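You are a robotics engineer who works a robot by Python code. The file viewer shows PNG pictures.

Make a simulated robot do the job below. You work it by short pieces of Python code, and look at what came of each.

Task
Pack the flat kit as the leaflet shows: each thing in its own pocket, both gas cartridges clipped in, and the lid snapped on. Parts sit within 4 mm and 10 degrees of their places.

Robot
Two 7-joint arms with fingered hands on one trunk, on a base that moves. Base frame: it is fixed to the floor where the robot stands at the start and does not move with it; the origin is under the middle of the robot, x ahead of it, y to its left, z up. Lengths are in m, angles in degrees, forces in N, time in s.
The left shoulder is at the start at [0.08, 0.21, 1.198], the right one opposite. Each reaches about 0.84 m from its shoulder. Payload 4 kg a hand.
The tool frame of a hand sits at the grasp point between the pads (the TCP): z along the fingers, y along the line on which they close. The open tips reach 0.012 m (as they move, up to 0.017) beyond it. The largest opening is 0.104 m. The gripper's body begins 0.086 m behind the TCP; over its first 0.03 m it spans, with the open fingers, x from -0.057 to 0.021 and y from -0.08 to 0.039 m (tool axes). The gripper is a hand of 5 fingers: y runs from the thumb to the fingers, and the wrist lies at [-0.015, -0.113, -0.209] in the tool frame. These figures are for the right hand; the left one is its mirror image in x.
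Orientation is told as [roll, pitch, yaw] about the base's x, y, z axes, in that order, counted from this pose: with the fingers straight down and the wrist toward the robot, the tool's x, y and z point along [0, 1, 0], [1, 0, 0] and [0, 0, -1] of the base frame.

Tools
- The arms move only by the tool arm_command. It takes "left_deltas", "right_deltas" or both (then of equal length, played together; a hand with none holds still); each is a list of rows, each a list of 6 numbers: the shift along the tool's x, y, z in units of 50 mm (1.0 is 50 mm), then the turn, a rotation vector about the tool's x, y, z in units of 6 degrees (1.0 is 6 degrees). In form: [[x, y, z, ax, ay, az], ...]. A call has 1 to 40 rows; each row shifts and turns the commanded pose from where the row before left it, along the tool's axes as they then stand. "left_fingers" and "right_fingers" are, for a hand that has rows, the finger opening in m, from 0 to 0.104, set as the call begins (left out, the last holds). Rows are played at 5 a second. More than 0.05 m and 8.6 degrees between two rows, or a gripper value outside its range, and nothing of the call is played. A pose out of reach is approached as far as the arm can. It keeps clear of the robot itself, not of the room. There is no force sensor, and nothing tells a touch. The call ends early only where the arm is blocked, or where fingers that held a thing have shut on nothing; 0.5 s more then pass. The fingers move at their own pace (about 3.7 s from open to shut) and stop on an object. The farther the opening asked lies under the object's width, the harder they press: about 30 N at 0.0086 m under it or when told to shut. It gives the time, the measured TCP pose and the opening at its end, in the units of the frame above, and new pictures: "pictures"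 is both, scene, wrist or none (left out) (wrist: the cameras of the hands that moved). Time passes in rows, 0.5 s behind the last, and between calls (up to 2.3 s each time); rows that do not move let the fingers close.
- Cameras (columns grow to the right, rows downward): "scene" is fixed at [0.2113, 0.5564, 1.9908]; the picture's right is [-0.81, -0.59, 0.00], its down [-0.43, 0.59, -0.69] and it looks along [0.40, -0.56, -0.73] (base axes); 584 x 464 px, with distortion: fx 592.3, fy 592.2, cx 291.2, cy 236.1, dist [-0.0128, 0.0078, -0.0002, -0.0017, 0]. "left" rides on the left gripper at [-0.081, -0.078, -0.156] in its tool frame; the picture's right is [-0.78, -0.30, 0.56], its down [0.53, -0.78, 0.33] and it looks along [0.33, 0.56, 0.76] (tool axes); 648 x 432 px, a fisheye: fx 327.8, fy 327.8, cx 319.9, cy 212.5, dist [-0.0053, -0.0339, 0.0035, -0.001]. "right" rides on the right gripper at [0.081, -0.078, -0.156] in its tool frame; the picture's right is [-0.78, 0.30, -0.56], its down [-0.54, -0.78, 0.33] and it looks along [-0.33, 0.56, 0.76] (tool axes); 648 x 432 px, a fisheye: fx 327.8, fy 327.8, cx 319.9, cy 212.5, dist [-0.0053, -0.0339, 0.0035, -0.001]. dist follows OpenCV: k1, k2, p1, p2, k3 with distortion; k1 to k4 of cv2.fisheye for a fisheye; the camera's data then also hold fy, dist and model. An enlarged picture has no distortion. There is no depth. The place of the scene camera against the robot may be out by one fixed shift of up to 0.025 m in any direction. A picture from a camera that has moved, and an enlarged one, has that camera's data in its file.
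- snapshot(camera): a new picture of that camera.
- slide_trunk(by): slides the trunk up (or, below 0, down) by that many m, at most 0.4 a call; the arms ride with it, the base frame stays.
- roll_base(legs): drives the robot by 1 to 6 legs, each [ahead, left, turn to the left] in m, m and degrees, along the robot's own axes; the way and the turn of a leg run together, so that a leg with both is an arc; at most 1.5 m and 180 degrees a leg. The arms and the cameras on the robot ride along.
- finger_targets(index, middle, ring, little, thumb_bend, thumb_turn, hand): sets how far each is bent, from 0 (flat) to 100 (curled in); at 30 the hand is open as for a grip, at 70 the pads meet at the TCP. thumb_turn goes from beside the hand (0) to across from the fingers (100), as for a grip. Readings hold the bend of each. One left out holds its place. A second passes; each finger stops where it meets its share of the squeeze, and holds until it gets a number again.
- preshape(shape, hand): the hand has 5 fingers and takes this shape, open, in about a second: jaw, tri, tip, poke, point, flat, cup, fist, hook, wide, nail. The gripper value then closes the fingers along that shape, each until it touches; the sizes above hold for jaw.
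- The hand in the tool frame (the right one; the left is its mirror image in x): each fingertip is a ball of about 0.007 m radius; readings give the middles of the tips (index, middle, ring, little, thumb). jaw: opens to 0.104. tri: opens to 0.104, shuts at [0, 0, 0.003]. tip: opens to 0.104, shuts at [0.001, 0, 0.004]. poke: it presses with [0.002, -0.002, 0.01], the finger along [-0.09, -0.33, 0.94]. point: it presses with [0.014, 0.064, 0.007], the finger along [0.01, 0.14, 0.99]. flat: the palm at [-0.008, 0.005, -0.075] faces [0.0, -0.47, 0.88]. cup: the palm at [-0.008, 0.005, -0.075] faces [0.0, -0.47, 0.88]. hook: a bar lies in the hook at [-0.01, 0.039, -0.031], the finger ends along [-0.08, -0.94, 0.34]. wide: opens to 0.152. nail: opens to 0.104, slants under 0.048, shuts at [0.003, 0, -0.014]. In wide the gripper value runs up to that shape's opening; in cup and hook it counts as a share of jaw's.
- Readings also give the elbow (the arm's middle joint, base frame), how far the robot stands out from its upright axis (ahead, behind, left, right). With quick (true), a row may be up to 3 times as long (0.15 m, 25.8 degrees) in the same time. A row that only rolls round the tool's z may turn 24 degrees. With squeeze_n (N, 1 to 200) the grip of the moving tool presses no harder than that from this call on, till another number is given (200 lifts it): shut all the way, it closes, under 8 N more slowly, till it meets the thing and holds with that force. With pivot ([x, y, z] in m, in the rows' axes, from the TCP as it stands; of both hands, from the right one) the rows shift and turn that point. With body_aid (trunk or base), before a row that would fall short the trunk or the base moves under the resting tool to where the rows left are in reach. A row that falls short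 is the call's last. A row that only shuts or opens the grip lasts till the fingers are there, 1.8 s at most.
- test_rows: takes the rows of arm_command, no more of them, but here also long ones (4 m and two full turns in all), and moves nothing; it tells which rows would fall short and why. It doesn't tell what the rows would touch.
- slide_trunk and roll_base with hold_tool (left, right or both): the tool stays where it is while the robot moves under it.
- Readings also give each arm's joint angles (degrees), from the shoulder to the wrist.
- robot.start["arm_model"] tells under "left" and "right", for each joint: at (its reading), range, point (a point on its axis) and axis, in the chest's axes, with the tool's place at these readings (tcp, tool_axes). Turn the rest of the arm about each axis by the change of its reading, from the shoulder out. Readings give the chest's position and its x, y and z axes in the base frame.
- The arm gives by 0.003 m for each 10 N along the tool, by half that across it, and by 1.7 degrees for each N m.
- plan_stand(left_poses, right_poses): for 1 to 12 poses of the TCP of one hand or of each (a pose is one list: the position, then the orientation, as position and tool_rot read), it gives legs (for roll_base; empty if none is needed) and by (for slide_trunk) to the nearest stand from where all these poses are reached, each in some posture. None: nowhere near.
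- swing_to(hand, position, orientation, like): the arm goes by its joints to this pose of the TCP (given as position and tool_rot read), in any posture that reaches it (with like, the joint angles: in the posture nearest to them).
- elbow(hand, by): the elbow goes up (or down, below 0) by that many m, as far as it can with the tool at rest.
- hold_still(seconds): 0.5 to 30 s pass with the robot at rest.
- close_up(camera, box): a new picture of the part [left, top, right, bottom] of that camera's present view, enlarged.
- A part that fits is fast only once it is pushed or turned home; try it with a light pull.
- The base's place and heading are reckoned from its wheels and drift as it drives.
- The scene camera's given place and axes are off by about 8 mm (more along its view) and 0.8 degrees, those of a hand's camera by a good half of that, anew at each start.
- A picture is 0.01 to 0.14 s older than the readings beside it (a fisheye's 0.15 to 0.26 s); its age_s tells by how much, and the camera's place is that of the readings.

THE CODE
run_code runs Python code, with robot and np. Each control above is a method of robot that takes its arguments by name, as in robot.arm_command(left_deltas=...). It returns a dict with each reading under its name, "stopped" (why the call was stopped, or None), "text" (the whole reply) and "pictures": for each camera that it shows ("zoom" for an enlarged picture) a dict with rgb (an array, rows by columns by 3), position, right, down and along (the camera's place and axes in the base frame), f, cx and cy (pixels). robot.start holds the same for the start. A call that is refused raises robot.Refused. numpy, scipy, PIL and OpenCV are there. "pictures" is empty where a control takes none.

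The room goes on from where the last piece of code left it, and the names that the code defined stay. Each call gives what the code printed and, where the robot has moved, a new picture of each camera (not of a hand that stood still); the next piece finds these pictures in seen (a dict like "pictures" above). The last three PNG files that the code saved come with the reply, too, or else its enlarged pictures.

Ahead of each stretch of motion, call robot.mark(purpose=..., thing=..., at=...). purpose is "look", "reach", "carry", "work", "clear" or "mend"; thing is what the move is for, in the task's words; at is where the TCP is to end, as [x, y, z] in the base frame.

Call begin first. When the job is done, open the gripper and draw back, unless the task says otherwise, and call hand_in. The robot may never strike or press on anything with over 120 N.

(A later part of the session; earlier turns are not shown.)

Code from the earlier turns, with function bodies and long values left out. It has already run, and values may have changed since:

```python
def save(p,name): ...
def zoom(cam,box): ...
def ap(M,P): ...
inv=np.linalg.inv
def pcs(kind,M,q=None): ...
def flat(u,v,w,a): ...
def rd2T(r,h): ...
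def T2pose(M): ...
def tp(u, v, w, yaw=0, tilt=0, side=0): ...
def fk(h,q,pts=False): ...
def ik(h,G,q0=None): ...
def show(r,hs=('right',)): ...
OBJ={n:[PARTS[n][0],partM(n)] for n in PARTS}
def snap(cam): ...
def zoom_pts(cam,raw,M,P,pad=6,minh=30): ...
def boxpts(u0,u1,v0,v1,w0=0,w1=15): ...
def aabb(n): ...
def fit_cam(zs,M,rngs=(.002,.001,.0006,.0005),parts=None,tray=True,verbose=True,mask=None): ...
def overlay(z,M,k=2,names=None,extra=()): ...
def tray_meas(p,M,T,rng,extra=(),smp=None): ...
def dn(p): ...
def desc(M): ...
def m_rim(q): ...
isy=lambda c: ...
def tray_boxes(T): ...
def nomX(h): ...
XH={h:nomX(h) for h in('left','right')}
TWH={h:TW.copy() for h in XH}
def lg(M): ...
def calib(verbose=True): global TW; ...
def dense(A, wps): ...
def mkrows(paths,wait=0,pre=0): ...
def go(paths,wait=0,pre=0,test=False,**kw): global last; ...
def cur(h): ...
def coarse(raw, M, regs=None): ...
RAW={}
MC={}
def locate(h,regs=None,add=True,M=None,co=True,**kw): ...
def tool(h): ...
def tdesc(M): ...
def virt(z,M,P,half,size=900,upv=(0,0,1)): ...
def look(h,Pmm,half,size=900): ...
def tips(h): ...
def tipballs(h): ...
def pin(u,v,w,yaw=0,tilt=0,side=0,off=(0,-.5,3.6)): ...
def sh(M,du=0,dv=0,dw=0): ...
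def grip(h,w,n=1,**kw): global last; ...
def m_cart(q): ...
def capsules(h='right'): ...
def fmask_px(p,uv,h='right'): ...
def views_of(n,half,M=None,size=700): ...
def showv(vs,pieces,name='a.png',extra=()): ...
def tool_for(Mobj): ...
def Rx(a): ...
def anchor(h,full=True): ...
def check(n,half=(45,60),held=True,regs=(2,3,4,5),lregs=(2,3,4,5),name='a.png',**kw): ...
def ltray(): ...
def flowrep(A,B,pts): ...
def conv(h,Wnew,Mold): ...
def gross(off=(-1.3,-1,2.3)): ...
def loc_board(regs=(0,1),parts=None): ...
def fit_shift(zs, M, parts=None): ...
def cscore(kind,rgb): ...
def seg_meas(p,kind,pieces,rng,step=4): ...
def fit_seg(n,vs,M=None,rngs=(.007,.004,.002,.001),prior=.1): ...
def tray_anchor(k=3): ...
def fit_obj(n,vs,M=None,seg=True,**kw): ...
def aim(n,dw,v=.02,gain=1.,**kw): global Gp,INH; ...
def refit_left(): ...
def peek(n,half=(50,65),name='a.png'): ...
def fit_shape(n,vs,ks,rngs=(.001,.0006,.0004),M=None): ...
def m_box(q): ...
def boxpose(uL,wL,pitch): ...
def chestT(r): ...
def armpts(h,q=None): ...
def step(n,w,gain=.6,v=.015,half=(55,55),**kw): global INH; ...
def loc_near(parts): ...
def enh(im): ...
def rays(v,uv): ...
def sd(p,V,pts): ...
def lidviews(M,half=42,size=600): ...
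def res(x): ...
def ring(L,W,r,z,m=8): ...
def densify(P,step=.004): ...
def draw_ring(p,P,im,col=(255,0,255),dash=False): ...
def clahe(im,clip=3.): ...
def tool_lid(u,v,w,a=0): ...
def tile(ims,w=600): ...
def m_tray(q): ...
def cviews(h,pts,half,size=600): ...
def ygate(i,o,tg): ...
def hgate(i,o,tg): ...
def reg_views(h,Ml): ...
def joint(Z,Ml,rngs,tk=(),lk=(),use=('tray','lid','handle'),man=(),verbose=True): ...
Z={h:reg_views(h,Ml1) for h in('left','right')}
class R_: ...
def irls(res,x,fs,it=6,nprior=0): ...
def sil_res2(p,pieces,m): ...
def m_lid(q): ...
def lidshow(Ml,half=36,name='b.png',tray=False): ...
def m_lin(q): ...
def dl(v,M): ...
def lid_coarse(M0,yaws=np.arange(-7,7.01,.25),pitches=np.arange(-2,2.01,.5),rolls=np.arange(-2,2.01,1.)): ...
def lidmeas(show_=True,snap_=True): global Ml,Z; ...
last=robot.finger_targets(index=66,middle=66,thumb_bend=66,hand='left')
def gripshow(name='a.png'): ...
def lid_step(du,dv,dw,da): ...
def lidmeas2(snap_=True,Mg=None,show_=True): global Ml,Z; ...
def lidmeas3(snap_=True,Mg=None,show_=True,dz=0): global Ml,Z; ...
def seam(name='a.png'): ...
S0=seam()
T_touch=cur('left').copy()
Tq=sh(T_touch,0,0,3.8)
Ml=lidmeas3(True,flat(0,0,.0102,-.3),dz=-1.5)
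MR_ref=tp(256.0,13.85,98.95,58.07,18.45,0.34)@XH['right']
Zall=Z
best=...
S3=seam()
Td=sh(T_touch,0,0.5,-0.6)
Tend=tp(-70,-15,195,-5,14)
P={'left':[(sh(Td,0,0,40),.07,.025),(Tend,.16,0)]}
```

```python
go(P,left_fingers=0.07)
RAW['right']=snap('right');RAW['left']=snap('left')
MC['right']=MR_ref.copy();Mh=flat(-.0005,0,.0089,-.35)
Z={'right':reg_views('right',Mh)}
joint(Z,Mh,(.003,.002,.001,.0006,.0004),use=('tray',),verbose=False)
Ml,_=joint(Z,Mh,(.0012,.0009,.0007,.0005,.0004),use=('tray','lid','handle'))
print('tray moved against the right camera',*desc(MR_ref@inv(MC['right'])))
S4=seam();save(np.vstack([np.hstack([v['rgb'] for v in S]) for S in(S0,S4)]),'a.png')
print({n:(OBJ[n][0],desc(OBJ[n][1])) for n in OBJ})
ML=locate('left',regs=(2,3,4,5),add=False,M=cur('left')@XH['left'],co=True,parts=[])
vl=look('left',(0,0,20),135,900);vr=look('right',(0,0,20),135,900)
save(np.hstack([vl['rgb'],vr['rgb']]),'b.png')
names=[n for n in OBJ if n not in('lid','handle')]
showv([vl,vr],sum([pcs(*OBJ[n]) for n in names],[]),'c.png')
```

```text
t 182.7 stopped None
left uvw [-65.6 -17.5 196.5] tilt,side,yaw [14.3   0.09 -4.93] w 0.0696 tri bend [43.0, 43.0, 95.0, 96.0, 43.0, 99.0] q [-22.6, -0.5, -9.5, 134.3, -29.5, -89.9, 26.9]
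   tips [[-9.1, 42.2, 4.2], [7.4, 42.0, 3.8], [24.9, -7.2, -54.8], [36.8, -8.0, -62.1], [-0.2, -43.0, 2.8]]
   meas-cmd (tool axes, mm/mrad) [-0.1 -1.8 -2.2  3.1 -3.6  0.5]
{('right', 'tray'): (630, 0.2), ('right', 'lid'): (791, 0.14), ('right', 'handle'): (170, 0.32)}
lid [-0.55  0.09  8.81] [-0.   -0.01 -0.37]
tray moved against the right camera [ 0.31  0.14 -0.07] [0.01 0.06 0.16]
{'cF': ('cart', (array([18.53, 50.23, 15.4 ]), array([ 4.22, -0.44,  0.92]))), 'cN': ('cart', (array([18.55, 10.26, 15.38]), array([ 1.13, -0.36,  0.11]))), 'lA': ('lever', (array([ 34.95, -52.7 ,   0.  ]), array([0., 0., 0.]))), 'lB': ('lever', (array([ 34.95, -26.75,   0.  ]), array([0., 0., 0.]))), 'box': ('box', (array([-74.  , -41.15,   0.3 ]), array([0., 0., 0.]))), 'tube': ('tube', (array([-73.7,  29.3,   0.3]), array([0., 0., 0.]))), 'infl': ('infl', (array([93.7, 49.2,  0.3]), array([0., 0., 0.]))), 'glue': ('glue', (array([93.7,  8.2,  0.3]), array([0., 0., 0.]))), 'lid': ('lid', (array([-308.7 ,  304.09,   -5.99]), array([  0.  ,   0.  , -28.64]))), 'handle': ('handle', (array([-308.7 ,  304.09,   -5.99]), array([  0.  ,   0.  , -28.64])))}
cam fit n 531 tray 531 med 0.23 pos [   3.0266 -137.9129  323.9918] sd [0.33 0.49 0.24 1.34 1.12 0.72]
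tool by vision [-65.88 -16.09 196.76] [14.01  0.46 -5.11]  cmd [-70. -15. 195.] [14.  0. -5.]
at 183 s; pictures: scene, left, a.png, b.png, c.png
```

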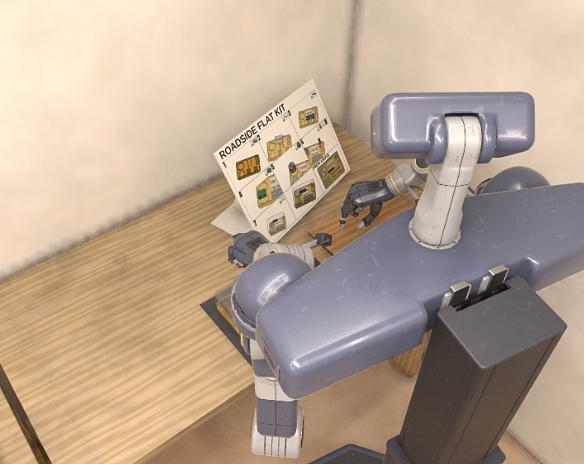

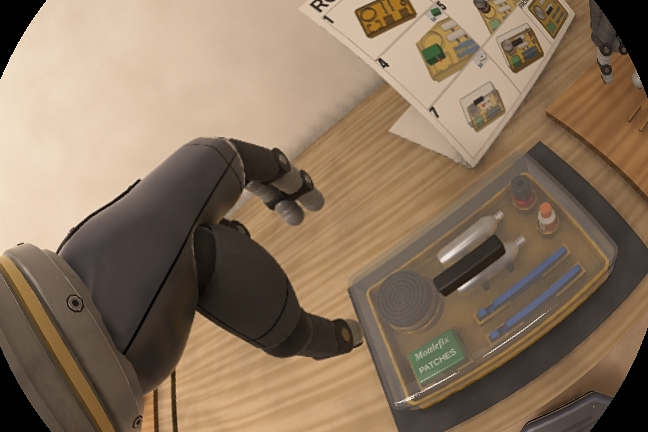

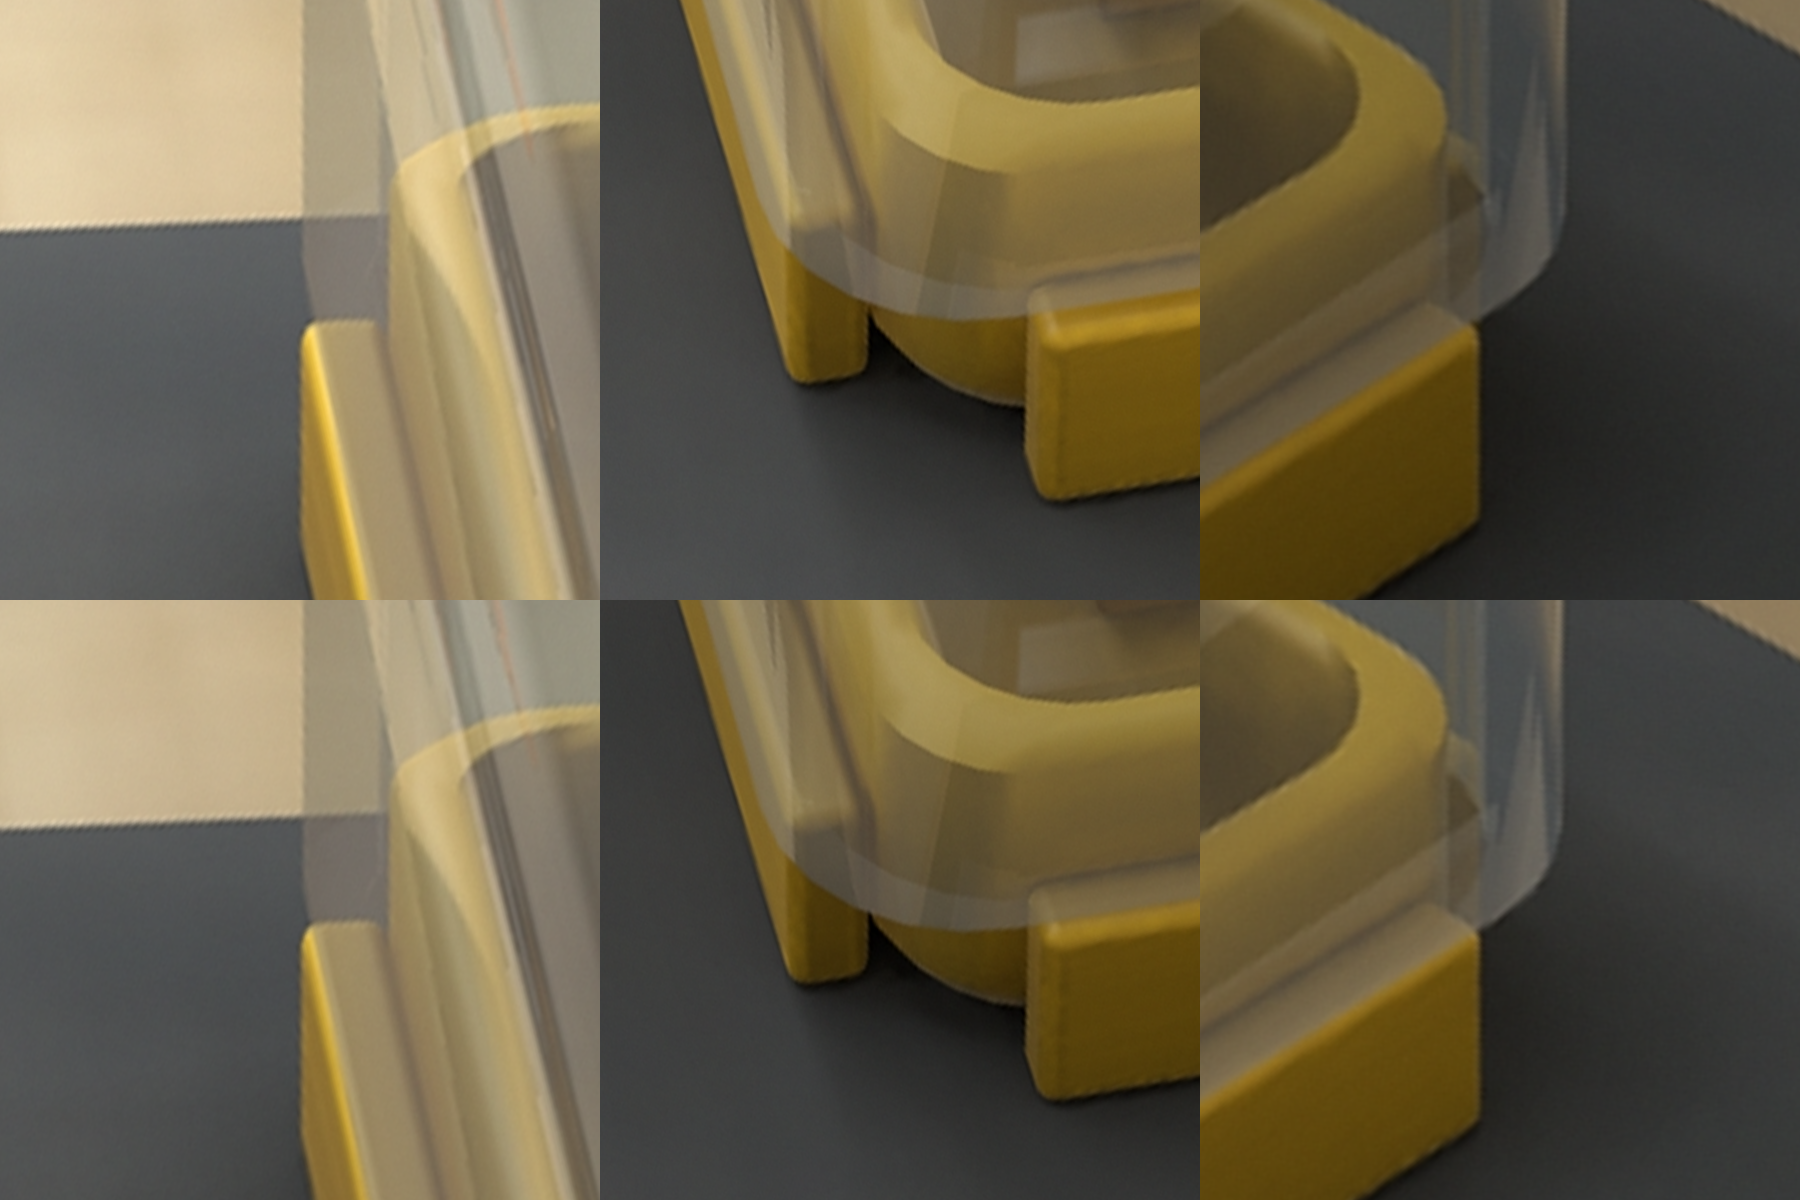

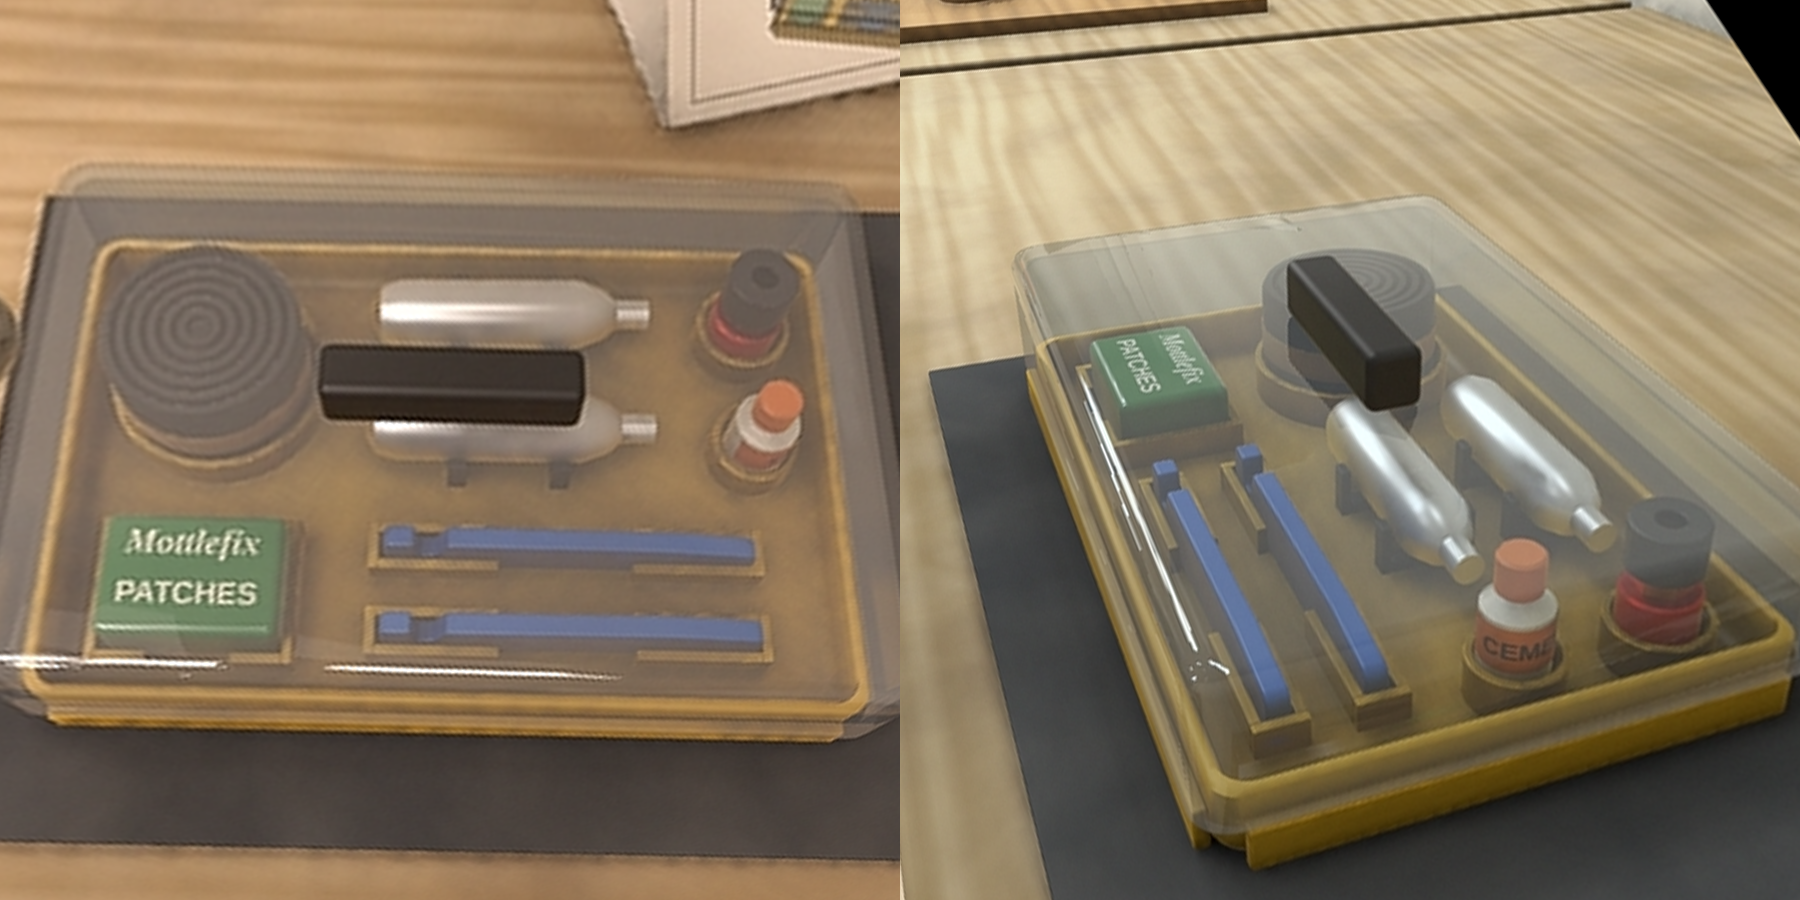

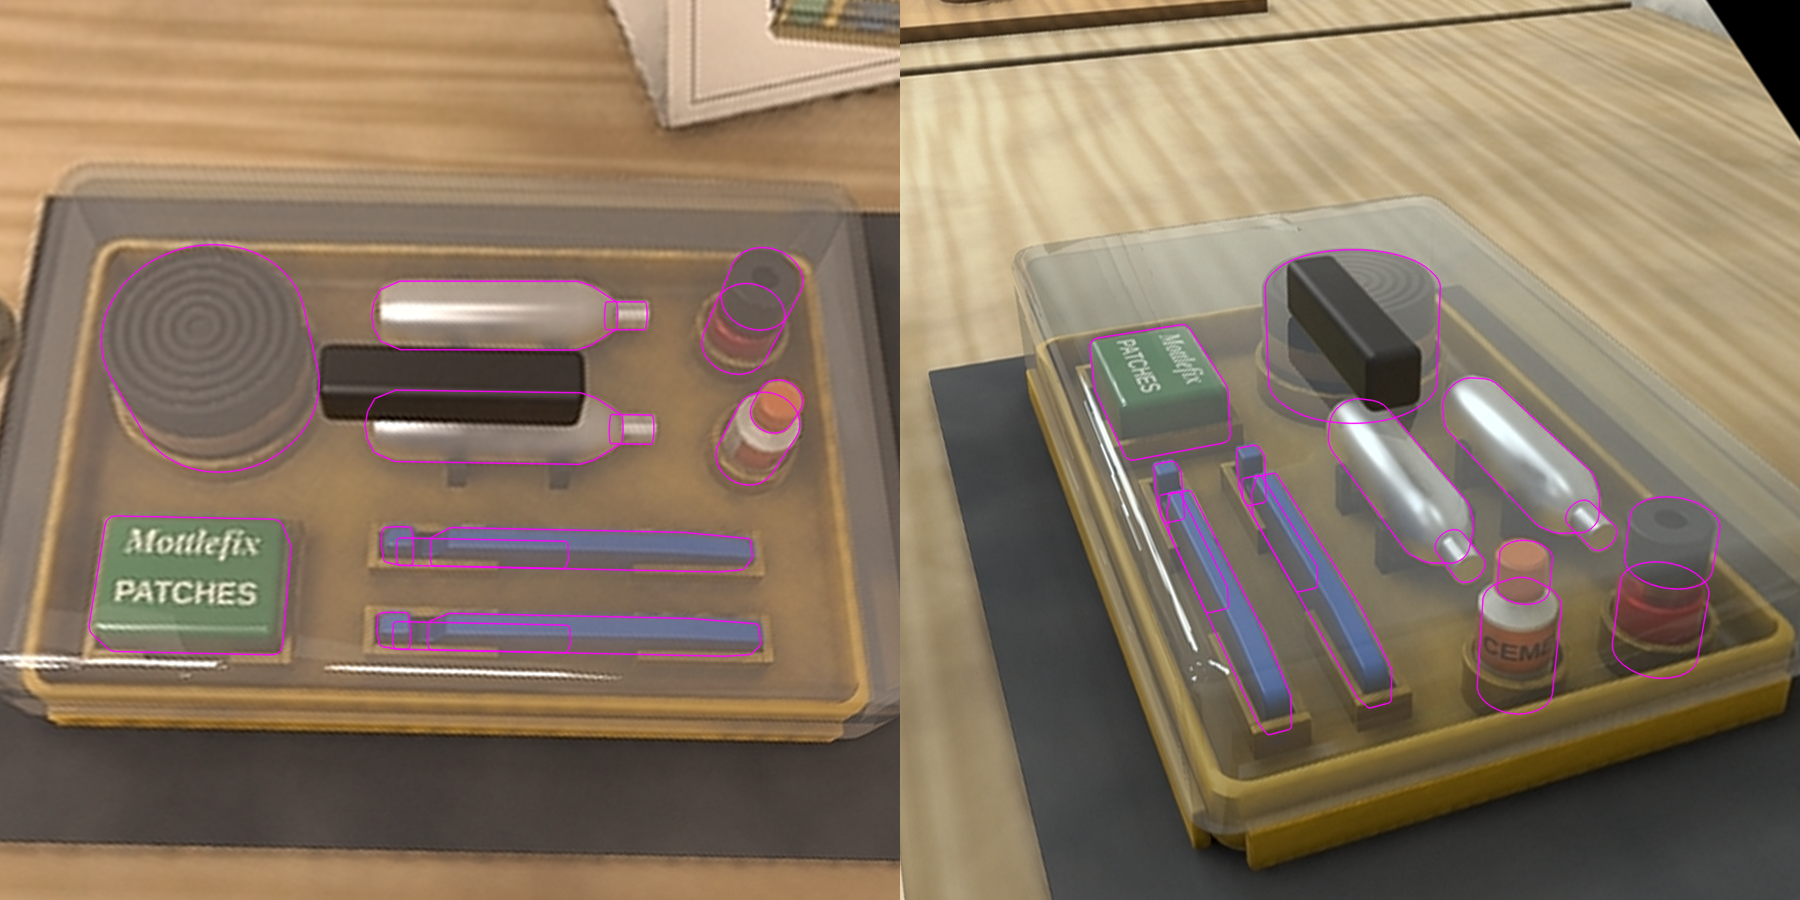

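```python
z=zoom('scene',[205,75,355,255]);z2=zoom('scene',[310,145,355,195])
save(tile([z['rgb'],z2['rgb']],800),'a.png')
print('left tips',(tips('left')*1000).round(),'right tips',(ap(tool('right'),last['right_fingertips'])*1000).round())
```

```text
left tips [[ -53.   25.  203.]
 [ -69.   26.  203.]
 [ -92.  -34.  248.]
 [-104.  -36.  255.]
 [ -69.  -57.  184.]] right tips [[236.  25. 103.]
 [276.  10. 143.]
 [290.  22. 150.]
 [298.  31. 156.]
 [274.   1.  89.]]
at 183 s; pictures: none, as the robot has not moved
```

```python
import os
print(os.getcwd(),z['rgb'].shape,z2['rgb'].shape)
save(tile([z['rgb'],z2['rgb']],800),'leaflet_final.png');print(os.path.abspath('leaflet_final.png'))
```

```text
/workdir/runs/start0 (462, 584, 3) (462, 584, 3)
/workdir/runs/start0/leaflet_final.png
at 183 s; pictures: none, as the robot has not moved
```

View /workdir/runs/start0/leaflet_final.png

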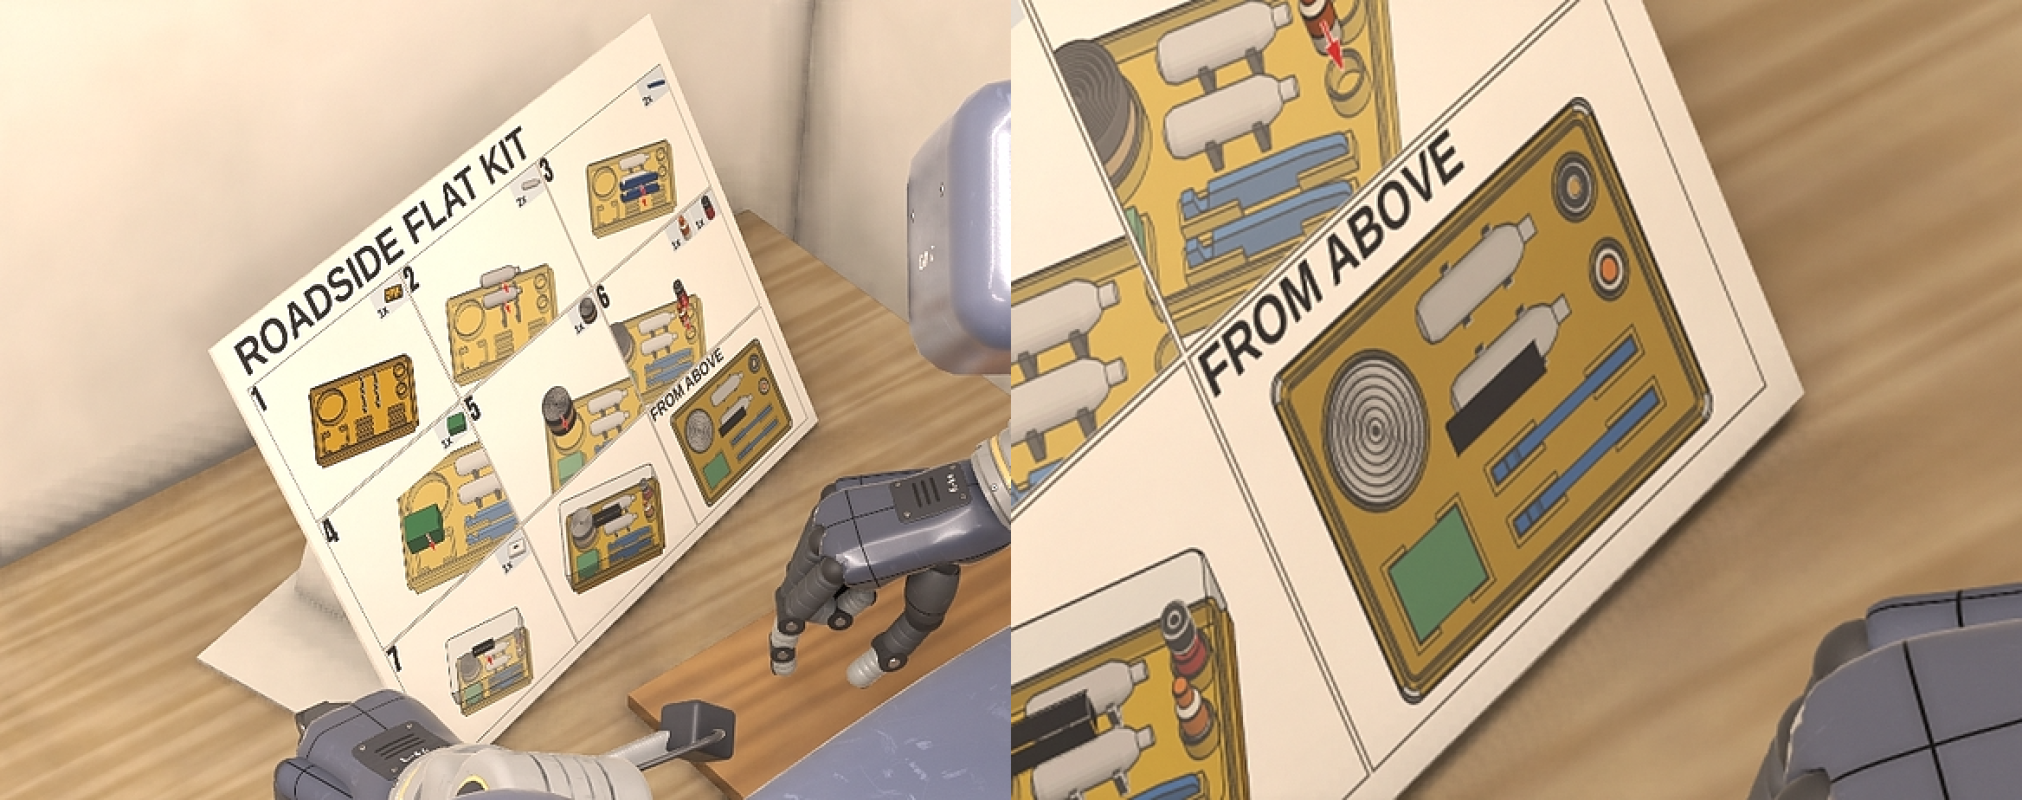

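Request:
hand_in()

```text
Handed in.
```

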